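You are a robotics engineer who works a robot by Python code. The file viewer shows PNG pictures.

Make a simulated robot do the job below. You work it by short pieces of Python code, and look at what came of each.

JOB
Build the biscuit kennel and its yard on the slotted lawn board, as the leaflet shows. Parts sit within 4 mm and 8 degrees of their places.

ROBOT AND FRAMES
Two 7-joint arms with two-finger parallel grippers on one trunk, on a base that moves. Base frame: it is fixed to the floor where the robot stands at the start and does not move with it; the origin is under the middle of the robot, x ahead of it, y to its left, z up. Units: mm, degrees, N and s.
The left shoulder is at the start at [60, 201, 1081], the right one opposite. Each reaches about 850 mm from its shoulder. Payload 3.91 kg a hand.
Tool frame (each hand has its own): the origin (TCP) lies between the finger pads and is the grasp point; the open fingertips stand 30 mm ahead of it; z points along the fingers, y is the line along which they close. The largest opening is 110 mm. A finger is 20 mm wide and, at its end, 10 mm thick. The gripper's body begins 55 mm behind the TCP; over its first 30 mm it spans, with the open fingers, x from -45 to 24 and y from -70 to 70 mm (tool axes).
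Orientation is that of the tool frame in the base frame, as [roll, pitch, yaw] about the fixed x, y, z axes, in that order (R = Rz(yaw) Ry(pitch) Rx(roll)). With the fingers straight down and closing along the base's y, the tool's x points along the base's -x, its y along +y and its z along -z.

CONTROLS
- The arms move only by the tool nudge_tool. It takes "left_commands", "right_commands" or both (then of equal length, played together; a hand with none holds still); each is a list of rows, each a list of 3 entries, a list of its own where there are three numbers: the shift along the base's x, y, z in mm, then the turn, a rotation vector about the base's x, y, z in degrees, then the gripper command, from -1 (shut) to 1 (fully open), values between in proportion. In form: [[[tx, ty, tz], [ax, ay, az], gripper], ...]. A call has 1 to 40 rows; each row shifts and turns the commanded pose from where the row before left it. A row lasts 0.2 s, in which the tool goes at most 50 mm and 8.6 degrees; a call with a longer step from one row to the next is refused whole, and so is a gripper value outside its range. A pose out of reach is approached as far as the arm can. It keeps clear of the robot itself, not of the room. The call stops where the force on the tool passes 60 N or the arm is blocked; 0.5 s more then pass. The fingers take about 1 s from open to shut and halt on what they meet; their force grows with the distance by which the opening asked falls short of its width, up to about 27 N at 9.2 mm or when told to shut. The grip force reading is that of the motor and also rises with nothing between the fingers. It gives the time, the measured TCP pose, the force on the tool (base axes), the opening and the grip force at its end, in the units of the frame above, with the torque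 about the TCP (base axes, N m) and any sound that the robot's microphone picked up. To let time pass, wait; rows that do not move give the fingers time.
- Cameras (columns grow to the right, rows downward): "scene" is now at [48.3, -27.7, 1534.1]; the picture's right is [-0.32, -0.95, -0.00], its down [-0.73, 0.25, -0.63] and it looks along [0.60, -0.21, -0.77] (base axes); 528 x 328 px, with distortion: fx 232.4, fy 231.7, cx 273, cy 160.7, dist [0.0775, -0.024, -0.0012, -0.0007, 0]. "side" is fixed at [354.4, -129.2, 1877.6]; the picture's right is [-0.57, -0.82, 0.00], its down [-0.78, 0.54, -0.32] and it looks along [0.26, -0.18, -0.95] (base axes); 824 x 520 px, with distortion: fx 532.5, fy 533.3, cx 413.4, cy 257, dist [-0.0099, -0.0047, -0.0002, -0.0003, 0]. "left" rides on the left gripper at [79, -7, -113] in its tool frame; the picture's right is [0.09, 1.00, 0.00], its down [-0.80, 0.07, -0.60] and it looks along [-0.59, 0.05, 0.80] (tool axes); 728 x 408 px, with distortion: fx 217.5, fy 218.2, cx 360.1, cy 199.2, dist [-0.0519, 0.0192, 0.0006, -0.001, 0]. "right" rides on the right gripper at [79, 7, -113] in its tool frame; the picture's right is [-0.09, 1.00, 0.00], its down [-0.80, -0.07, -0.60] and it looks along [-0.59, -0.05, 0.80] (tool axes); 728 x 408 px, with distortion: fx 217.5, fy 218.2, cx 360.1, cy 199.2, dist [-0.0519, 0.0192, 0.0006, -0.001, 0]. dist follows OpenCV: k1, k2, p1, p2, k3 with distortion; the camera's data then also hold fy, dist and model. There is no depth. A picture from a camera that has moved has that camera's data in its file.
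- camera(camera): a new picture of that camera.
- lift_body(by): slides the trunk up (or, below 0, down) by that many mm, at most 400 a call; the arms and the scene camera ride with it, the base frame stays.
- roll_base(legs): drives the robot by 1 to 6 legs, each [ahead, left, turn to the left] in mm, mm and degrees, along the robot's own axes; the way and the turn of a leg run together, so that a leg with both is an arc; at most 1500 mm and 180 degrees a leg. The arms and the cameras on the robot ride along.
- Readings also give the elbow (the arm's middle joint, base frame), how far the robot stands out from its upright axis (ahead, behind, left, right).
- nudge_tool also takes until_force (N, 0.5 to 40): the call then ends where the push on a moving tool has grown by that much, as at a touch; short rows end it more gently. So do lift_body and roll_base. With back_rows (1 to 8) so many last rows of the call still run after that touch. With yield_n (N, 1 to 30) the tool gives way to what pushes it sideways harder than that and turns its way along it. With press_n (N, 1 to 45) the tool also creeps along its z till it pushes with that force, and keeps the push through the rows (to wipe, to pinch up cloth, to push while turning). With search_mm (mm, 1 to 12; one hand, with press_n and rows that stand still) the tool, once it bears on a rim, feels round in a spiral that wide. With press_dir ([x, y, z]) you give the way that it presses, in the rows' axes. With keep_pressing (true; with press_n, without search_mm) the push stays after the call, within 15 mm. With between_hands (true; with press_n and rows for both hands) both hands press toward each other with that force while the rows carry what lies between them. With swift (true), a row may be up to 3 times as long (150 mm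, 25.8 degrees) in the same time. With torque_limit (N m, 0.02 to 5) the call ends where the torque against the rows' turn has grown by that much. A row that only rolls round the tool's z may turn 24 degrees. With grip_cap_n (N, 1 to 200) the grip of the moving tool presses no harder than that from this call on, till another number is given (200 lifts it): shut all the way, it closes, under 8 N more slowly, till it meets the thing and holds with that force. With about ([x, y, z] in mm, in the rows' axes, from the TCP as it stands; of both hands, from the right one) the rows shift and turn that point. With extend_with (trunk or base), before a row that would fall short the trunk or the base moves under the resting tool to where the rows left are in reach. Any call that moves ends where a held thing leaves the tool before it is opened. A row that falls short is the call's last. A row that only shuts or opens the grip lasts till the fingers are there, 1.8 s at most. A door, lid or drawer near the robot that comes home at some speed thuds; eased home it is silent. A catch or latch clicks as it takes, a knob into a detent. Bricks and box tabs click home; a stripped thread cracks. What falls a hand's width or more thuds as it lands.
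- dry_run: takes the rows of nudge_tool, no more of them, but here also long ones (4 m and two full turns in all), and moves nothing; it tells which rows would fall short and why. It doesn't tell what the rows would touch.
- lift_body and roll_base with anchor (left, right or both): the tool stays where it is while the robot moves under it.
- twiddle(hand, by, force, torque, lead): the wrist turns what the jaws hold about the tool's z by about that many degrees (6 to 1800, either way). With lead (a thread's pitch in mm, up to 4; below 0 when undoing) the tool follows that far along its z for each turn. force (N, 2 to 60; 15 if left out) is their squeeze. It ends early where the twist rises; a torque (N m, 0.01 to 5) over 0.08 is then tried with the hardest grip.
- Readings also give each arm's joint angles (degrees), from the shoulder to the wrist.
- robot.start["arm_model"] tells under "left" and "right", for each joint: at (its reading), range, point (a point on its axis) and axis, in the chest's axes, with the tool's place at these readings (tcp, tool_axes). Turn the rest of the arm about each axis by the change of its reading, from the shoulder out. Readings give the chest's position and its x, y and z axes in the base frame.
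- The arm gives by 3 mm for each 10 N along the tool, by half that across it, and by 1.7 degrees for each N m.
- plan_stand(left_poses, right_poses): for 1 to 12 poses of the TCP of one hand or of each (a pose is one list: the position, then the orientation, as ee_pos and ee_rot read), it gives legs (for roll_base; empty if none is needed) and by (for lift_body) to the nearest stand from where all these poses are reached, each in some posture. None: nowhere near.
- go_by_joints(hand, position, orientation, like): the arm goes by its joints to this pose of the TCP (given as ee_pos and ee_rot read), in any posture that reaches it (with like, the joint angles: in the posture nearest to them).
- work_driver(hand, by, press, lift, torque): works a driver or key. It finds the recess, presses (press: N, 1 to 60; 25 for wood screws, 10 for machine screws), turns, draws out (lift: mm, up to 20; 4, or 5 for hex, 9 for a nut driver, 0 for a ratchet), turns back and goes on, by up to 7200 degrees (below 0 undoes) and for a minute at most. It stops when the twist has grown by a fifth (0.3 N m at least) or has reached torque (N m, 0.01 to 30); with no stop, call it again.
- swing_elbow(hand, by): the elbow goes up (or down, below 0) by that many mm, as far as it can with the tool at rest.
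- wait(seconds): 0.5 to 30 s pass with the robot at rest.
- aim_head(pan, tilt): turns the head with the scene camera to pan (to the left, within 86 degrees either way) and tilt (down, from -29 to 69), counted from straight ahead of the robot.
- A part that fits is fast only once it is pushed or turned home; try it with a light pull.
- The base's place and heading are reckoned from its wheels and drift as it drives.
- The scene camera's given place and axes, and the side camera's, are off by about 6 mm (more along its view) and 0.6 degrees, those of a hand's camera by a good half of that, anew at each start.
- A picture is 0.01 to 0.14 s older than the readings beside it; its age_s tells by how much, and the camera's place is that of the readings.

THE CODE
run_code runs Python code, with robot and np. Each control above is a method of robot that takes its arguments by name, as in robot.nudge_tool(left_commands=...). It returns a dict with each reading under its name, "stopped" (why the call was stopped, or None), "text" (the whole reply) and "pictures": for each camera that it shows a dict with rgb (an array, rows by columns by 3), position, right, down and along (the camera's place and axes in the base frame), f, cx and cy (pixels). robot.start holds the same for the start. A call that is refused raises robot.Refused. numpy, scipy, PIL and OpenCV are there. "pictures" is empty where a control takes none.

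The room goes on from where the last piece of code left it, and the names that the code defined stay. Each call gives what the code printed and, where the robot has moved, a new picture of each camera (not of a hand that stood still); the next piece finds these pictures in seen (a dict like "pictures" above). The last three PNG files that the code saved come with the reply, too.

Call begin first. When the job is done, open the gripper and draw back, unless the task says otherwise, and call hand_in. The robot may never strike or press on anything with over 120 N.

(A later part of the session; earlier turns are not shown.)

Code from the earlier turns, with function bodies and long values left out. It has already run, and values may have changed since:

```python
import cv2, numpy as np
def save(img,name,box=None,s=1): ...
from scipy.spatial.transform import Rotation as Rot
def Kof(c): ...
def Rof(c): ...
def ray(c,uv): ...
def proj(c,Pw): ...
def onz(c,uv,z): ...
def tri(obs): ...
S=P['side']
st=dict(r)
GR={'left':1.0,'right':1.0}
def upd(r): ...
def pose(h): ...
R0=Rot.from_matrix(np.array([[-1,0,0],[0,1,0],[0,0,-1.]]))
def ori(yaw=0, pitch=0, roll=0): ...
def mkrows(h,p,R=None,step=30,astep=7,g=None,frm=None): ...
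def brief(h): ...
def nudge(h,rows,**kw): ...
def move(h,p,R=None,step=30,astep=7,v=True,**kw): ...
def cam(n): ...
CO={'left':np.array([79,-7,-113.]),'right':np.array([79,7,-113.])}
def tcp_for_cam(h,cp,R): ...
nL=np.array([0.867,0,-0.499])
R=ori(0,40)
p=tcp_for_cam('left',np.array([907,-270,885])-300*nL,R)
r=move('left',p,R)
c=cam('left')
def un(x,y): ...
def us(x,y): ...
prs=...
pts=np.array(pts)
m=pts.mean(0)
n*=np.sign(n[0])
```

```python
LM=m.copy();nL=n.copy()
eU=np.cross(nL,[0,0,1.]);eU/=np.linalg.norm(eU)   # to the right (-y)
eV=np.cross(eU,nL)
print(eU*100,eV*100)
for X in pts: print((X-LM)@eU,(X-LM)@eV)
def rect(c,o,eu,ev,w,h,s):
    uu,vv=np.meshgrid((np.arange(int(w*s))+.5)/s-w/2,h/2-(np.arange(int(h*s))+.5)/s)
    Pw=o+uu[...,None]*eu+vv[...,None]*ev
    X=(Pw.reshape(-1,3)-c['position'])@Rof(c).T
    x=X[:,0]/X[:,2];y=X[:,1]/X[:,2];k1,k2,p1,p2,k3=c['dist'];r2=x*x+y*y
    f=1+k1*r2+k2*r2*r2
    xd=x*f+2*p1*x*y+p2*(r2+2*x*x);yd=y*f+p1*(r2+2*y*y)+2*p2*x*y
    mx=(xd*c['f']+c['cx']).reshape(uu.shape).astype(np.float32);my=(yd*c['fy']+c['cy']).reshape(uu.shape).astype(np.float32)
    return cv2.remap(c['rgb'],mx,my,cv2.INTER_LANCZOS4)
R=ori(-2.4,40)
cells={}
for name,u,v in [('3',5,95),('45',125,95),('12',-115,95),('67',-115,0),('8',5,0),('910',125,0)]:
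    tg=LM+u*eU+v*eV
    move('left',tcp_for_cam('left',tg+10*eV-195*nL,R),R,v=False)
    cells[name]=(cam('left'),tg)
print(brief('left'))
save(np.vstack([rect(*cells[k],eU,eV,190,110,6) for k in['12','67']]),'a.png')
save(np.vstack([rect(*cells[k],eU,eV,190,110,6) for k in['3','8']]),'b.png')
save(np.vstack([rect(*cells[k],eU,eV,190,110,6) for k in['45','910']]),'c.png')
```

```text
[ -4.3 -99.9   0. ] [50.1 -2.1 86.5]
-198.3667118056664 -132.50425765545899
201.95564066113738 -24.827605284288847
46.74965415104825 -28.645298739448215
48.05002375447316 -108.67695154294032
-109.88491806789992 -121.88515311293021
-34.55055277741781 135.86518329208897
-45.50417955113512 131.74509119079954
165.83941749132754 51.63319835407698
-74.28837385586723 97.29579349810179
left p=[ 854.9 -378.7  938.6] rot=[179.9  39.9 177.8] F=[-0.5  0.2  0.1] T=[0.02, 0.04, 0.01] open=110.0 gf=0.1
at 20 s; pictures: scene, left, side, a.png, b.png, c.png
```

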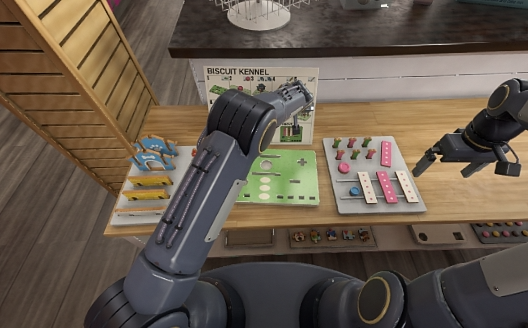

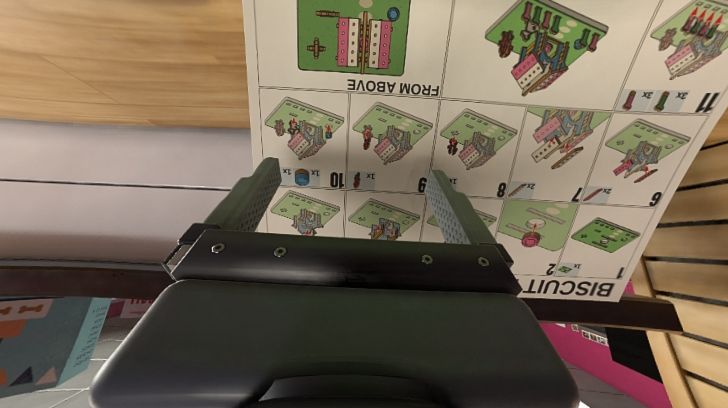

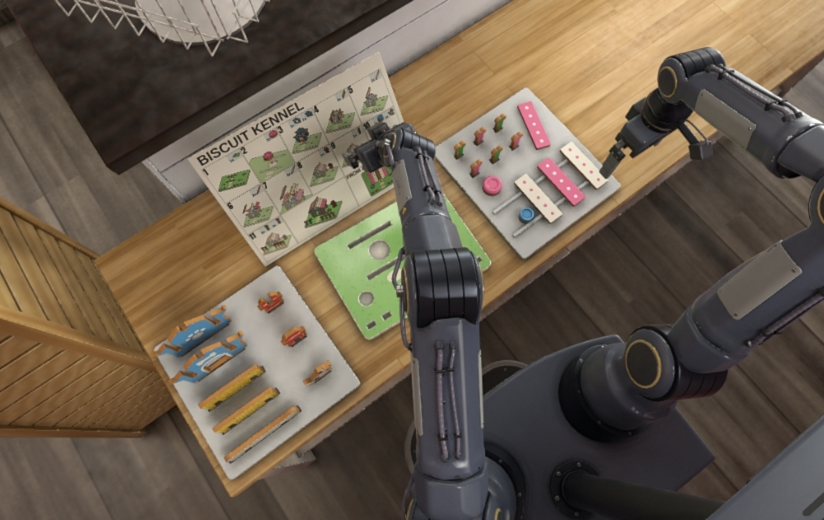

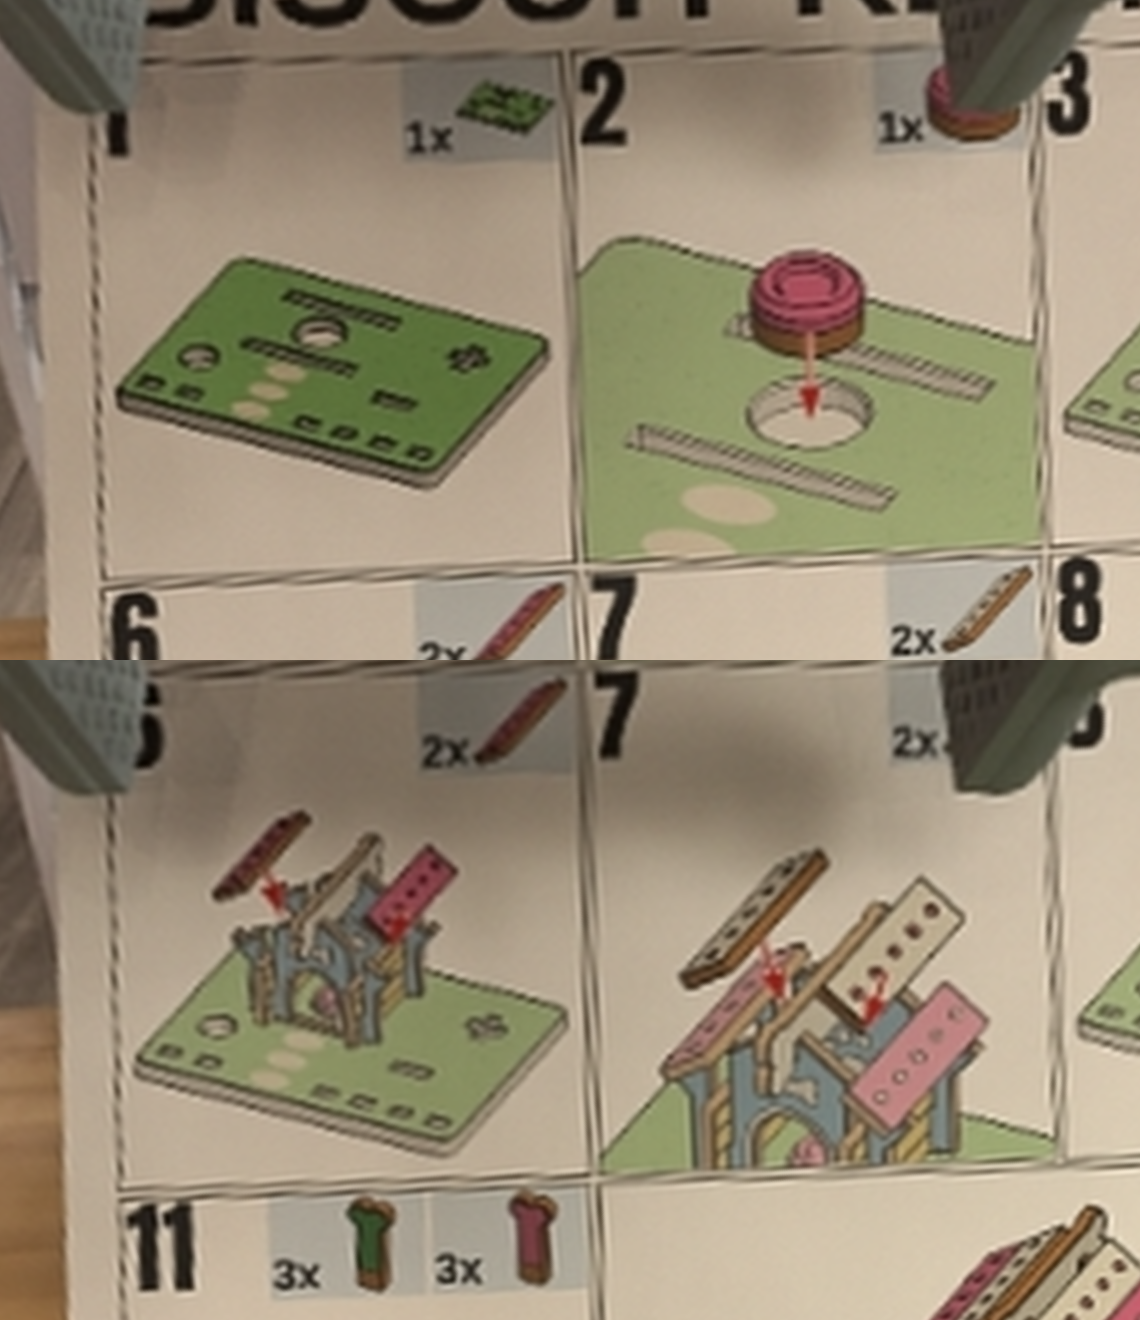

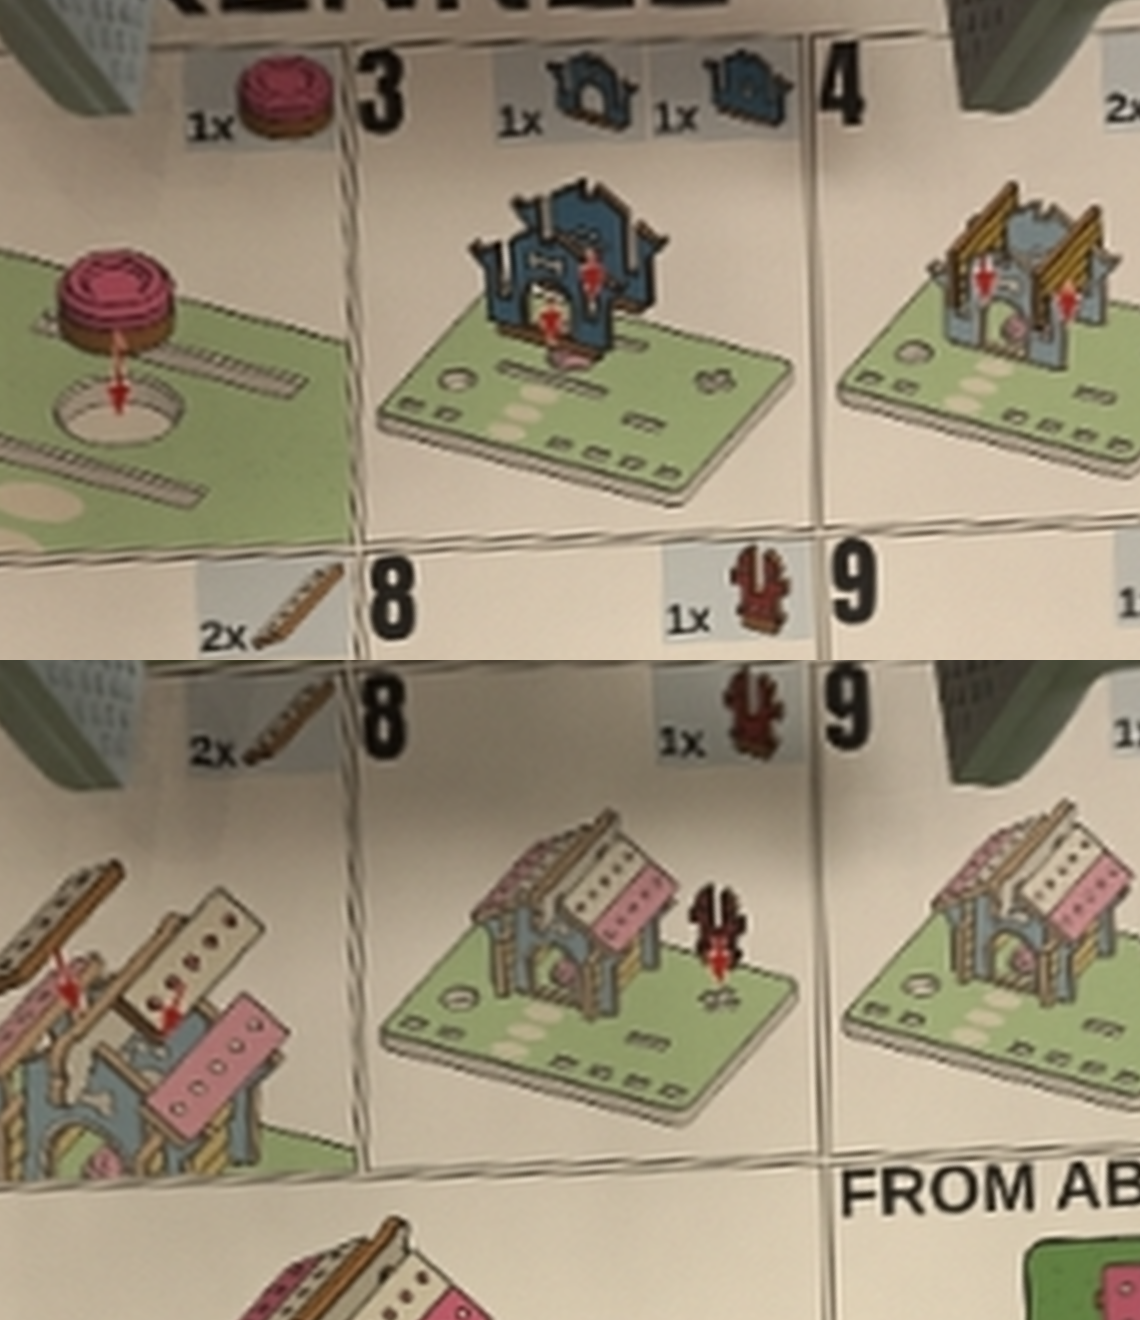

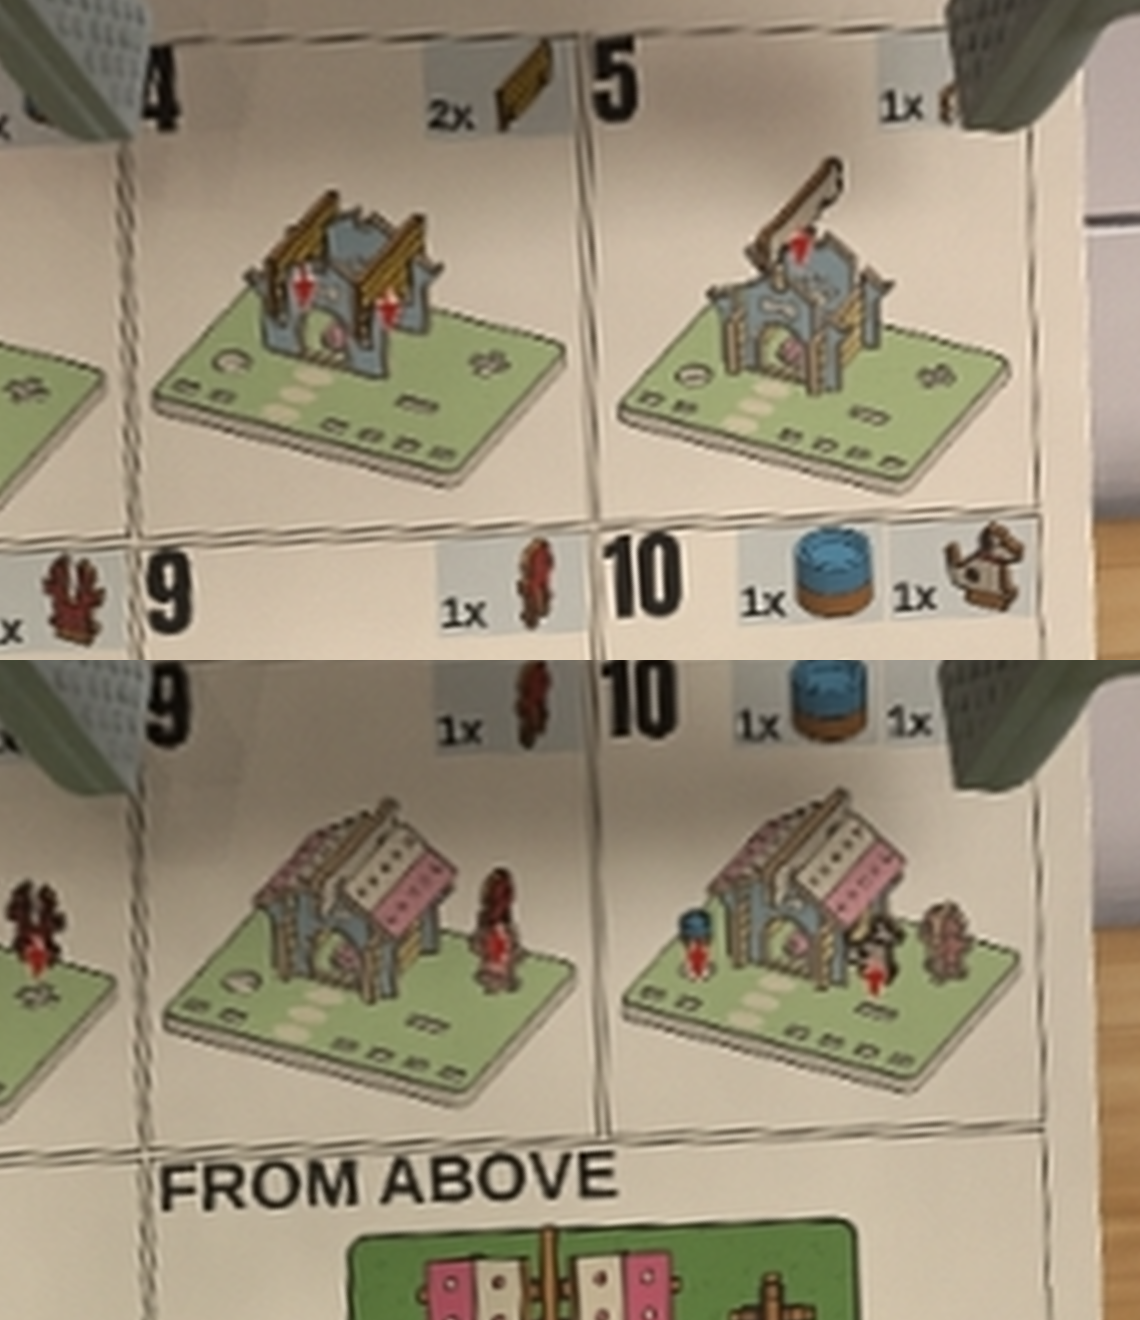

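```python
for name,u,v in [('top',120,-72),('fin',-30,-78),('11',-140,-80)]:
    tg=LM+u*eU+v*eV
    move('left',tcp_for_cam('left',tg+10*eV-195*nL,R),R,v=False)
    cells[name]=(cam('left'),tg)
print(brief('left'))
save(rect(*cells['top'],eU,eV,140,100,9),'a.png')
save(rect(*cells['fin'],eU,eV,140,100,9),'b.png')
save(rect(*cells['11'],eU,eV,140,100,9),'c.png')
```

```text
left p=[ 826.2 -110.5  870.5] rot=[179.9  39.8 177.6] F=[ 0.   0.5 -0.2] T=[-0.04, -0.01, 0.02] open=110.0 gf=0.0
at 23 s; pictures: scene, left, side, a.png, b.png, c.png
```

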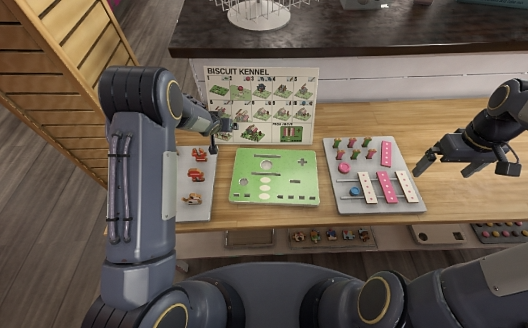

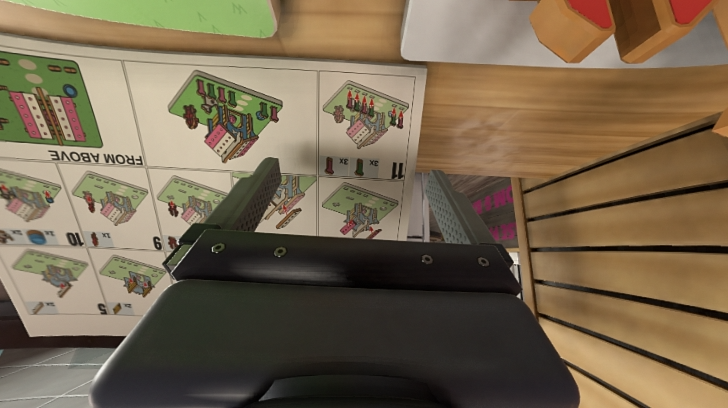

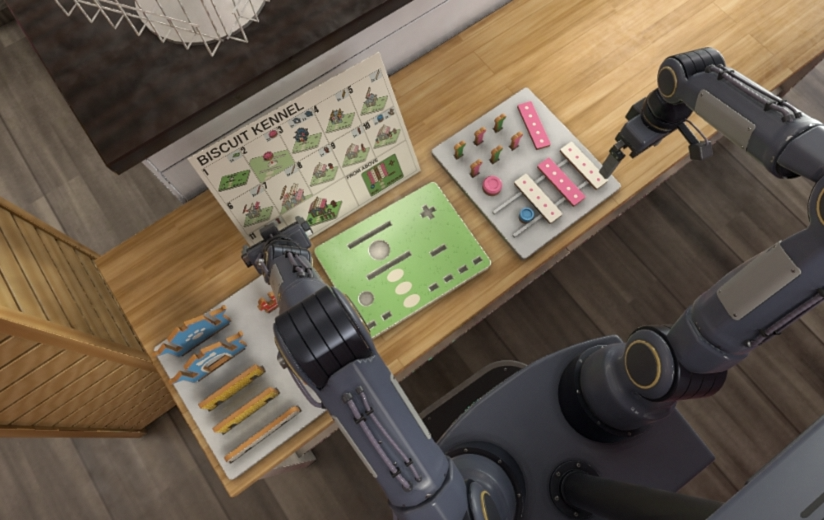

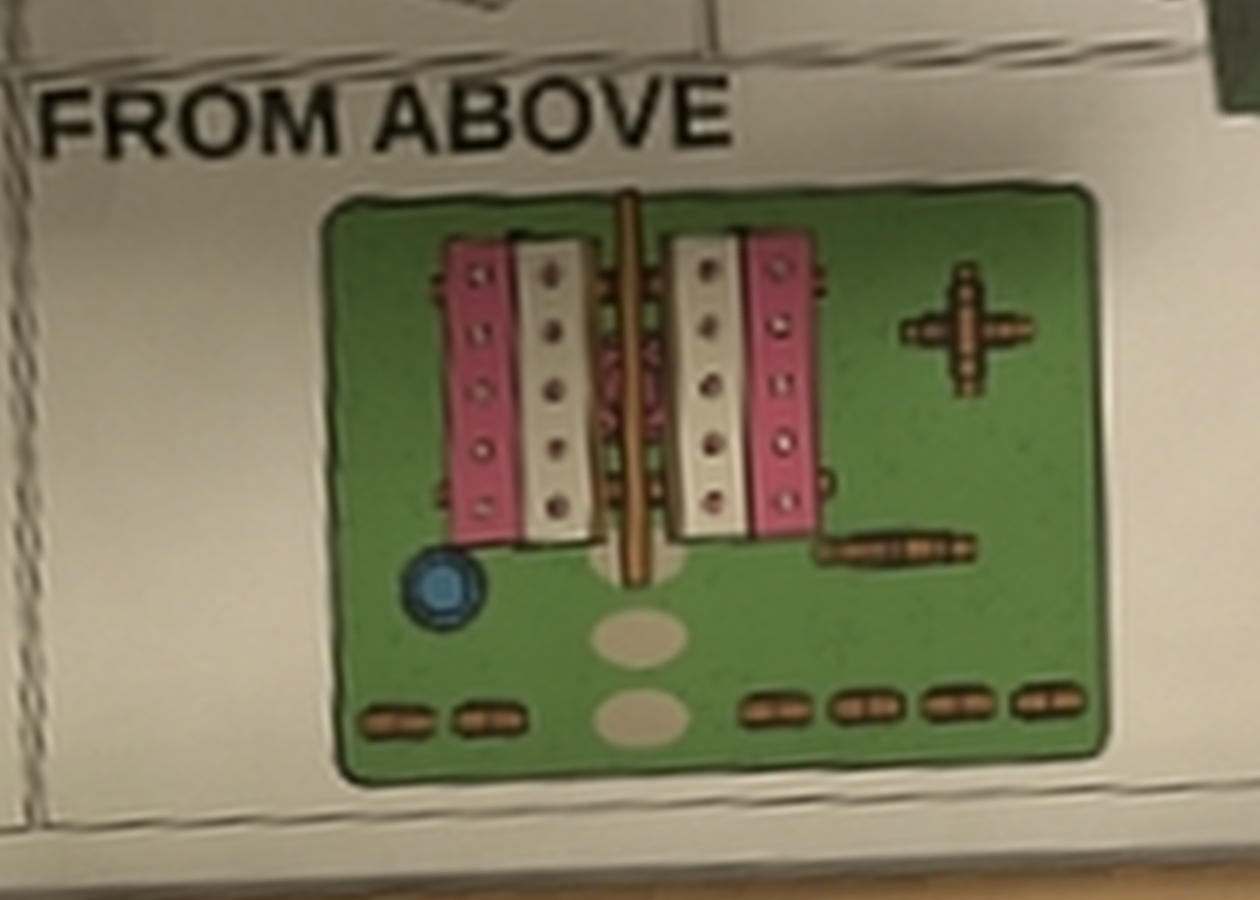

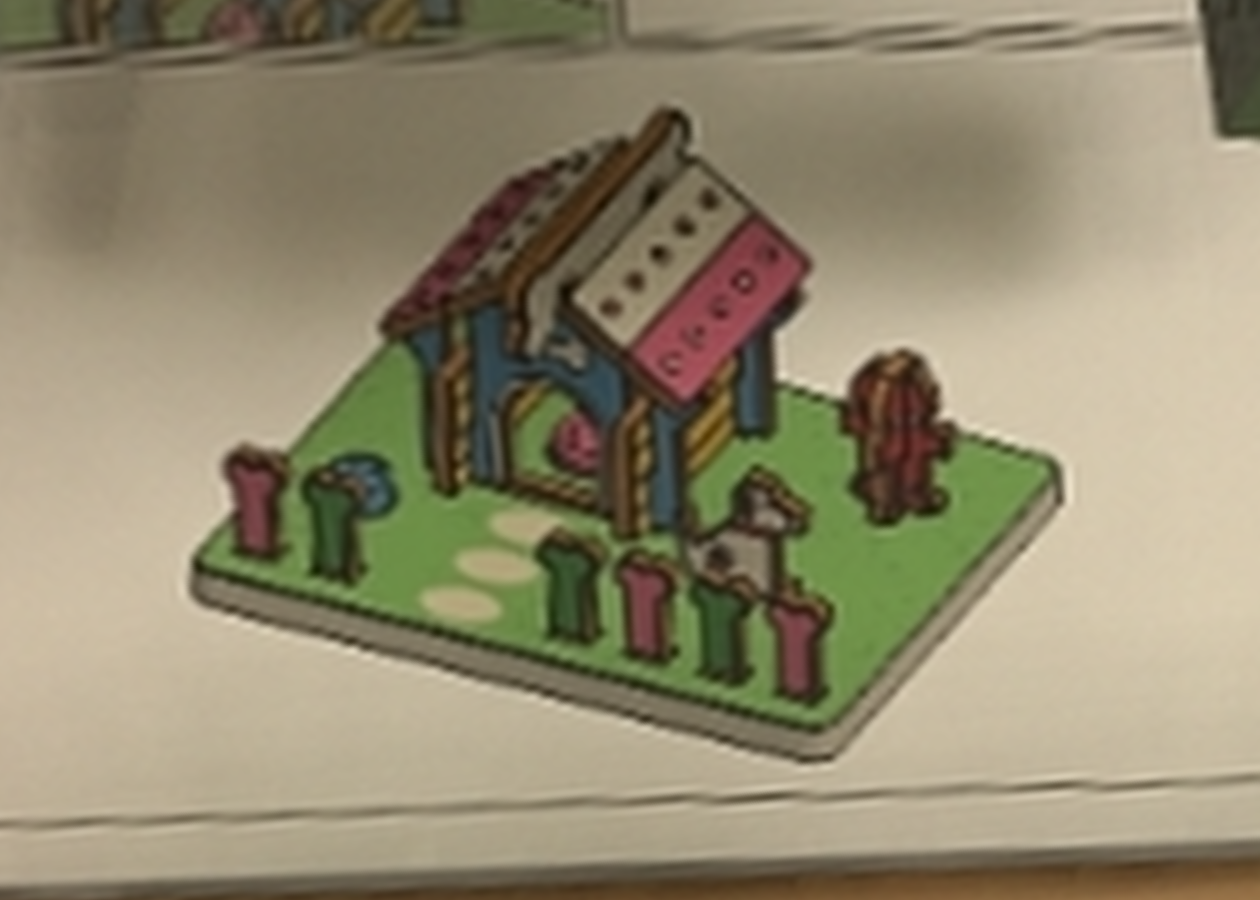

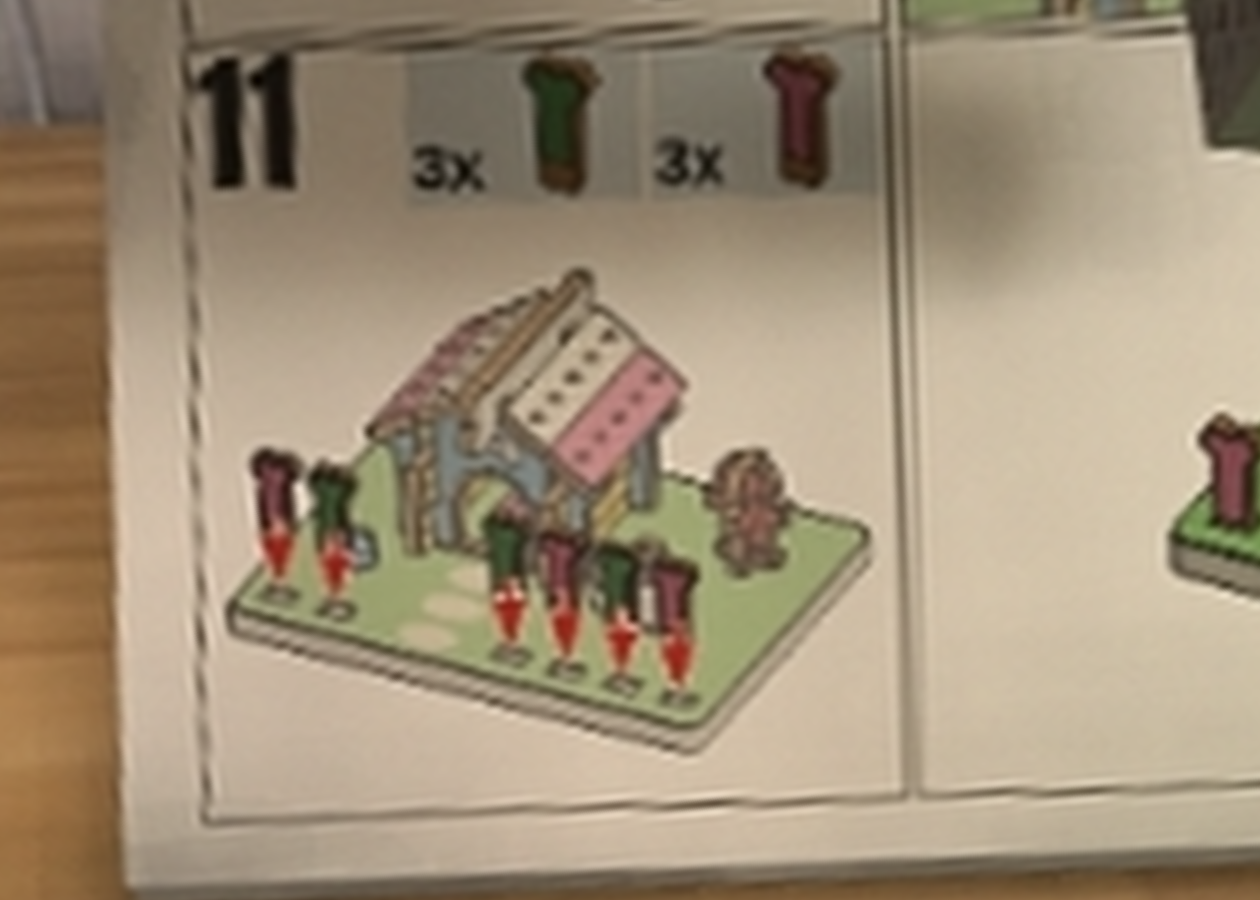

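```python
move('left',np.array([790,-130,960.]),R)
IM={}
def shot(h,name):
    r=robot.camera(camera=h); c=dict(r['pictures'][h]); upd(r) if (h+'_ee_pos') in r else None
    c['tp'],c['tR']=pose(h); c['h']=h
    IM[name]=c; return c
move('left',np.array([690,-300,930.]),ori(0,0))
r=robot.camera(camera='left'); print(r.keys()); print(r['text'])
c=shot('left','b0')
print(c['tR'].inv().apply(c['position']-c['tp']), c['tR'].inv().apply(np.array([c['right'],c['down'],c['along']]))*100)
save(c['rgb'][::-1,::-1],'a.png',(100,130,630,408),3)
```

```text
left p=[ 790.9 -130.3  959.6] rot=[-179.9   40.   177.6] F=[-0.4 -0.7  0.6] T=[0.0, -0.03, -0.01] open=110.0 gf=0.1 err [ 0.9 -0.3 -0.4]
left p=[ 688.8 -302.5  930. ] rot=[-179.9    0.3  179.8] F=[-0.1  0.  -0.1] T=[0.02, -0.01, 0.0] open=110.0 gf=0.1 err [-1.2 -2.5  0. ]
dict_keys(['stopped', 'text', 'taken', 'pictures'])
taken
[  77.4   -6.3 -110.4] [[  8.8  99.6  -0.1]
 [-80.1   7.  -59.4]
 [-59.2   5.3  80.4]]
at 26 s; pictures: scene, left, side, a.png
```

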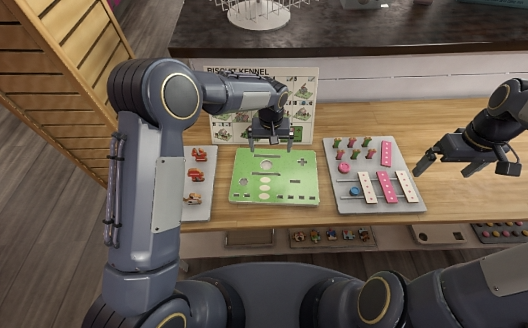

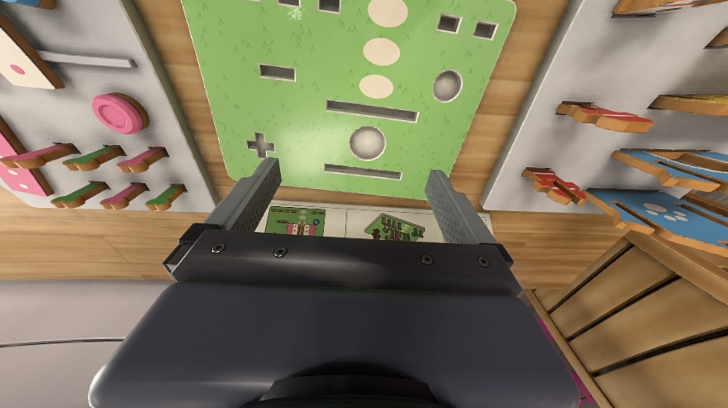

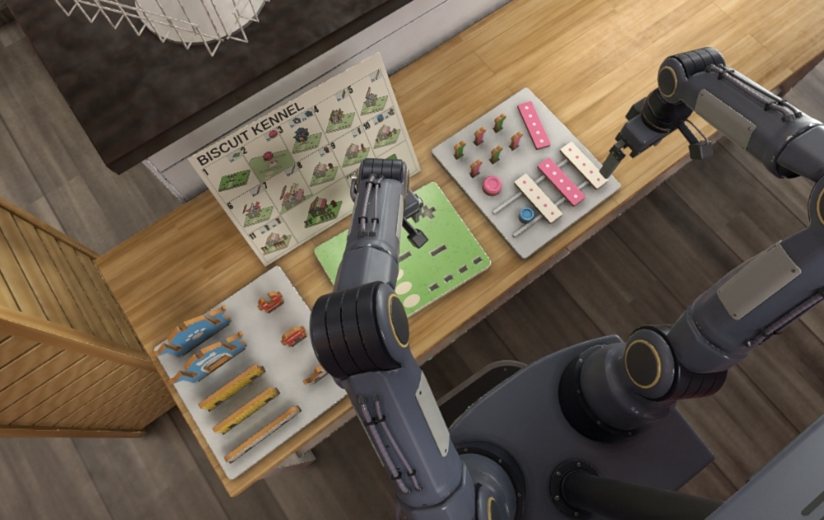

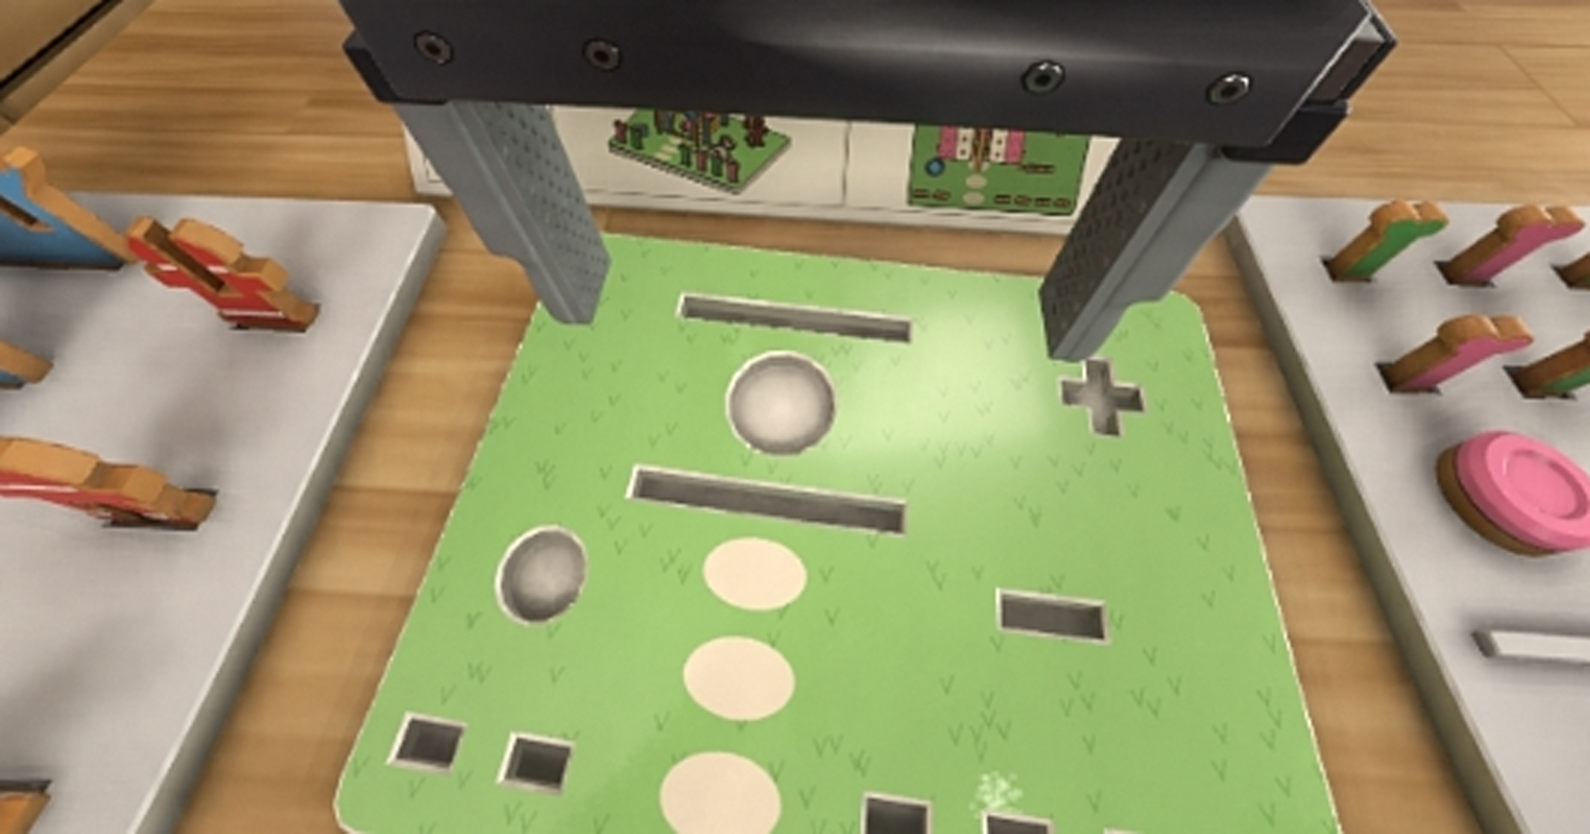

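```python
for i in range(4):
    r=upd(robot.wait(seconds=0.5)); c=shot('left','b0')
    print(brief('left'),st['chest position'],st['robot x, y, heading'])
    print('   ',c['position'],c['tR'].inv().apply(c['position']-c['tp']))
```

```text
left p=[ 688.8 -302.8  930.2] rot=[-179.9    0.4  179.8] F=[-0.4  0.1 -0.1] T=[0.06, 0.01, 0.0] open=110.0 gf=0.0 [159.6, -305.1, 1079.4] [159.0, -303.6, -0.4]
    [ 610.6 -308.5 1040.2] [  77.4   -6.2 -110.5]
left p=[ 688.9 -302.7  930.2] rot=[-179.9    0.4  179.8] F=[0.  0.  0.3] T=[0.05, 0.0, 0.01] open=110.0 gf=0.1 [159.7, -305.1, 1079.4] [159.0, -303.6, -0.4]
    [ 610.7 -308.3 1040.2] [  77.4   -6.1 -110.5]
left p=[ 688.9 -302.7  930.2] rot=[-179.9    0.4  179.8] F=[-0.1 -0.5  0.1] T=[-0.03, -0.02, -0.02] open=110.0 gf=0.1 [159.7, -305.1, 1079.4] [159.0, -303.6, -0.4]
    [ 610.7 -308.3 1040.2] [  77.4   -6.1 -110.5]
left p=[ 688.9 -302.7  930.2] rot=[-179.9    0.4  179.8] F=[ 0.7  0.7 -1.1] T=[0.04, 0.02, -0.02] open=110.0 gf=0.2 [159.7, -305.1, 1079.4] [159.0, -303.6, -0.4]
    [ 610.7 -308.3 1040.2] [  77.4   -6.1 -110.5]
at 28 s; pictures: scene, side
```

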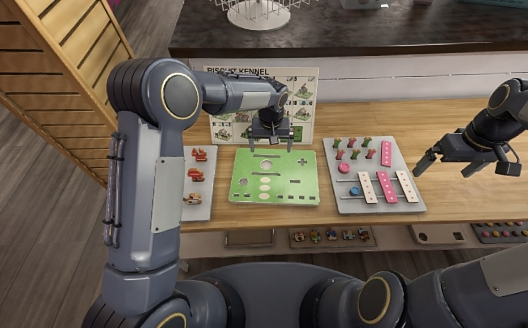

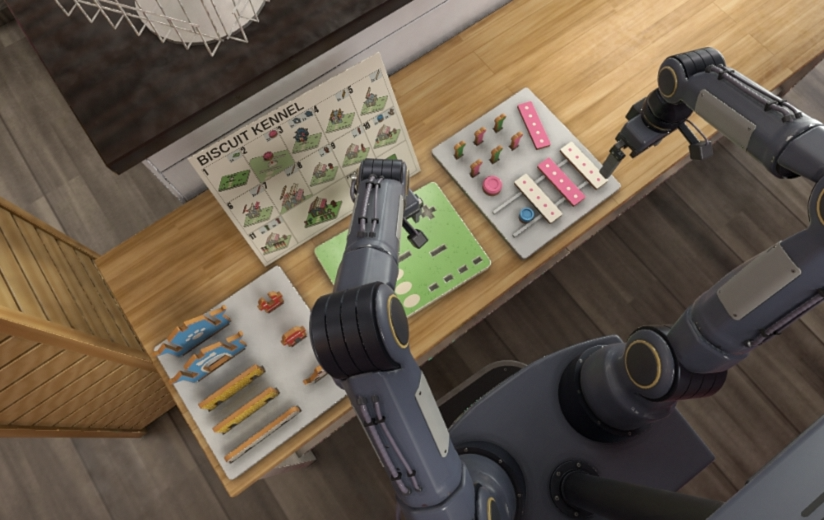

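```python
def look(h,name,p,R,**kw):
    move(h,np.array(p,float),R,v=False,**kw); upd(robot.wait(seconds=0.5))
    c=shot(h,name); c['chest']=(st['chest position'],st['chest axes']); c['q']=st[h+'_joint angles']
    return c
views=[((660,-310,930),0,0),((620,-250,900),0,0),((620,-380,900),0,0),((690,-380,870),0,0),((690,-250,870),0,0),((640,-310,940),0,-20),
((680,-300,920),-45,0),((670,-330,930),-90,0),((720,-280,880),-90,0),((620,-330,880),-90,0),((680,-260,930),-90,-15),
((680,-300,920),45,0),((670,-290,930),90,0),((720,-280,880),90,0),((620,-300,880),90,0),((670,-330,930),90,-15),((680,-310,950),0,10)]
for i,(p,y,pt) in enumerate(views):
    c=look('left',f'L{i}',p,ori(y,pt))
    print(i,c['tp']-p,(c['tR']*ori(y,pt).inv()).as_rotvec(degrees=True),c['tR'].inv().apply(c['position']-c['tp']),c['chest'][0],c['q'])
ims=[IM[f'L{i}']['rgb'][:260] for i in range(17)]+[np.zeros((260,728,3),np.uint8)]
save(np.vstack([np.hstack(ims[i:i+3]) for i in range(0,18,3)]),'a.png')
```

```text
0 [0.4 1.4 0.6] [-0.   0.2  0.3] [  77.2   -9.  -110.4] [159.6, -305.1, 1079.4] [-25.4, 52.9, -0.1, 82.4, -21.8, 55.7, 40.1]
1 [-0.3  1.1 -0.8] [ 0.1 -0.2  0. ] [  77.4   -7.7 -112. ] [159.5, -304.9, 1079.4] [-21.9, 47.1, -2.8, 98.3, -24.7, 44.2, 39.2]
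2 [ 2.3  2.1 -1.4] [-0.2  0.1 -0.1] [  79.    -8.3 -112.1] [159.5, -305.3, 1079.1] [-32.6, 58.7, 1.1, 83.2, -22.6, 51.4, 49.7]
3 [ 0.2 -1.4  1.6] [-0.2  0.1 -0.1] [  78.5   -6.6 -111.6] [159.7, -305.3, 1079.1] [-28.0, 68.6, 1.1, 66.4, -22.2, 56.8, 42.9]
4 [-1.1 -0.8 -0.8] [ 0.4  0.1 -0.1] [  78.2   -7.  -112.2] [159.7, -304.9, 1079.1] [-17.2, 57.5, -1.6, 81.8, -24.3, 49.2, 33.8]
5 [3.2 0.2 1.4] [ 0.2 -0.1 -0.1] [  78.4   -8.4 -112.1] [159.7, -305.1, 1079.1] [-20.7, 59.3, 4.7, 68.8, -13.3, 79.2, 33.5]
6 [-2.8 -0.3 -1.5] [-0.1  0.1  0.1] [  77.8   -6.8 -112.7] [160.2, -303.9, 1083.1] [-16.5, 55.6, 11.2, 79.6, -32.7, 58.4, -0.4]
7 [ 0.5 -0.1  0.4] [ 0.1  0.5 -0.1] [  78.5   -6.3 -111.2] [160.2, -303.9, 1083.1] [-14.8, 57.8, 20.5, 77.4, -39.5, 63.7, -38.7]
8 [-1.5  0.4 -0.4] [ 0.1 -0.2 -0. ] [  77.9   -7.8 -114.3] [160.3, -303.8, 1083.1] [-8.3, 63.3, 18.1, 71.5, -41.7, 60.6, -46.6]
9 [ 0.7 -1.3  0.3] [ 0.2 -0.2 -0.1] [  80.1   -5.6 -109.7] [160.1, -304.0, 1083.1] [-16.5, 57.8, 16.8, 90.0, -42.7, 51.7, -30.5]
10 [ 2.4  3.1 -0.1] [-0.6  0.  -0. ] [  78.4   -7.3 -112.4] [159.7, -305.5, 1079.2] [-16.1, 56.4, 13.5, 77.7, -44.9, 71.4, -40.0]
11 [ 0.5 -3.1  0. ] [-0.1  0.1  0.2] [  79.2   -6.1 -112.3] [159.6, -305.6, 1079.6] [-28.8, 55.6, -8.8, 78.9, -13.4, 54.7, 77.4]
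12 [-1.6  0.3  0.4] [0.2 0.1 0. ] [  78.7   -7.  -111.9] [159.6, -305.6, 1079.6] [-36.0, 53.8, -20.4, 82.7, -2.8, 53.1, 114.6]
13 [ 0.4 -0.7  0.8] [0.2 0.1 0. ] [  79.2   -7.2 -111.2] [159.7, -305.6, 1079.6] [-29.2, 63.8, -19.5, 70.8, -1.9, 53.5, 110.8]
14 [-0.3 -0.5 -0.9] [-0.3 -0.3  0. ] [  76.8   -8.  -112.7] [159.9, -305.1, 1081.0] [-38.6, 55.4, -19.7, 94.1, -2.5, 40.6, 118.1]
15 [-0.2  0.2  1.5] [-0.1 -0.1  0.1] [  77.8   -8.5 -111.7] [160.0, -305.0, 1081.0] [-28.2, 52.1, -10.5, 84.0, 4.9, 46.2, 108.4]
16 [-0.2  0.5 -2.5] [0.2 0.1 0.2] [  77.6   -6.8 -112.9] [159.9, -305.0, 1081.2] [-27.9, 49.9, -1.4, 85.6, -29.2, 48.4, 46.0]
at 63 s; pictures: scene, left, side
```

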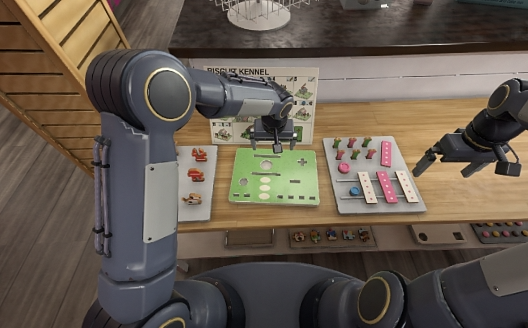

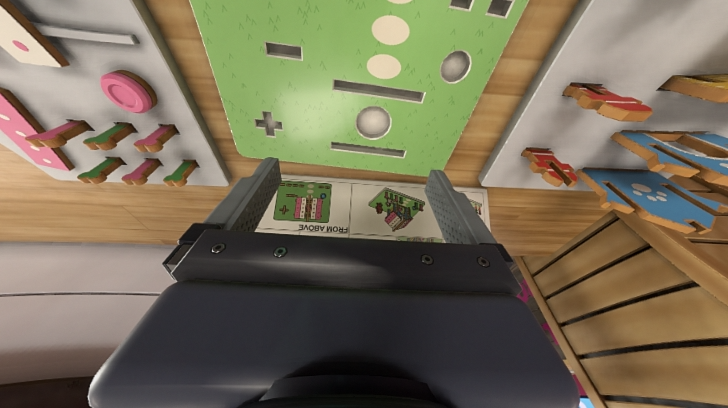

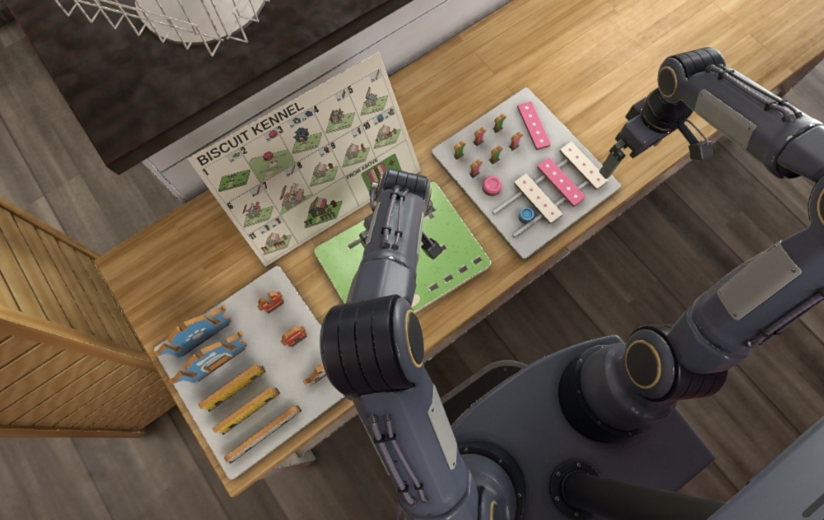

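```python
EX=np.array([0,-1.,0]);EY=np.array([1.,0,0])
save(rect(IM['L5'],np.array([675,-313,768.]),EX,EY,360,280,4),'a.png')
save(rect(IM['L10'],np.array([675,-313,768.]),EX,EY,360,280,4),'b.png')
save(rect(IM['L15'],np.array([675,-313,768.]),EX,EY,360,280,4),'c.png')
```

```text
at 63 s; pictures: a.png, b.png, c.png
```

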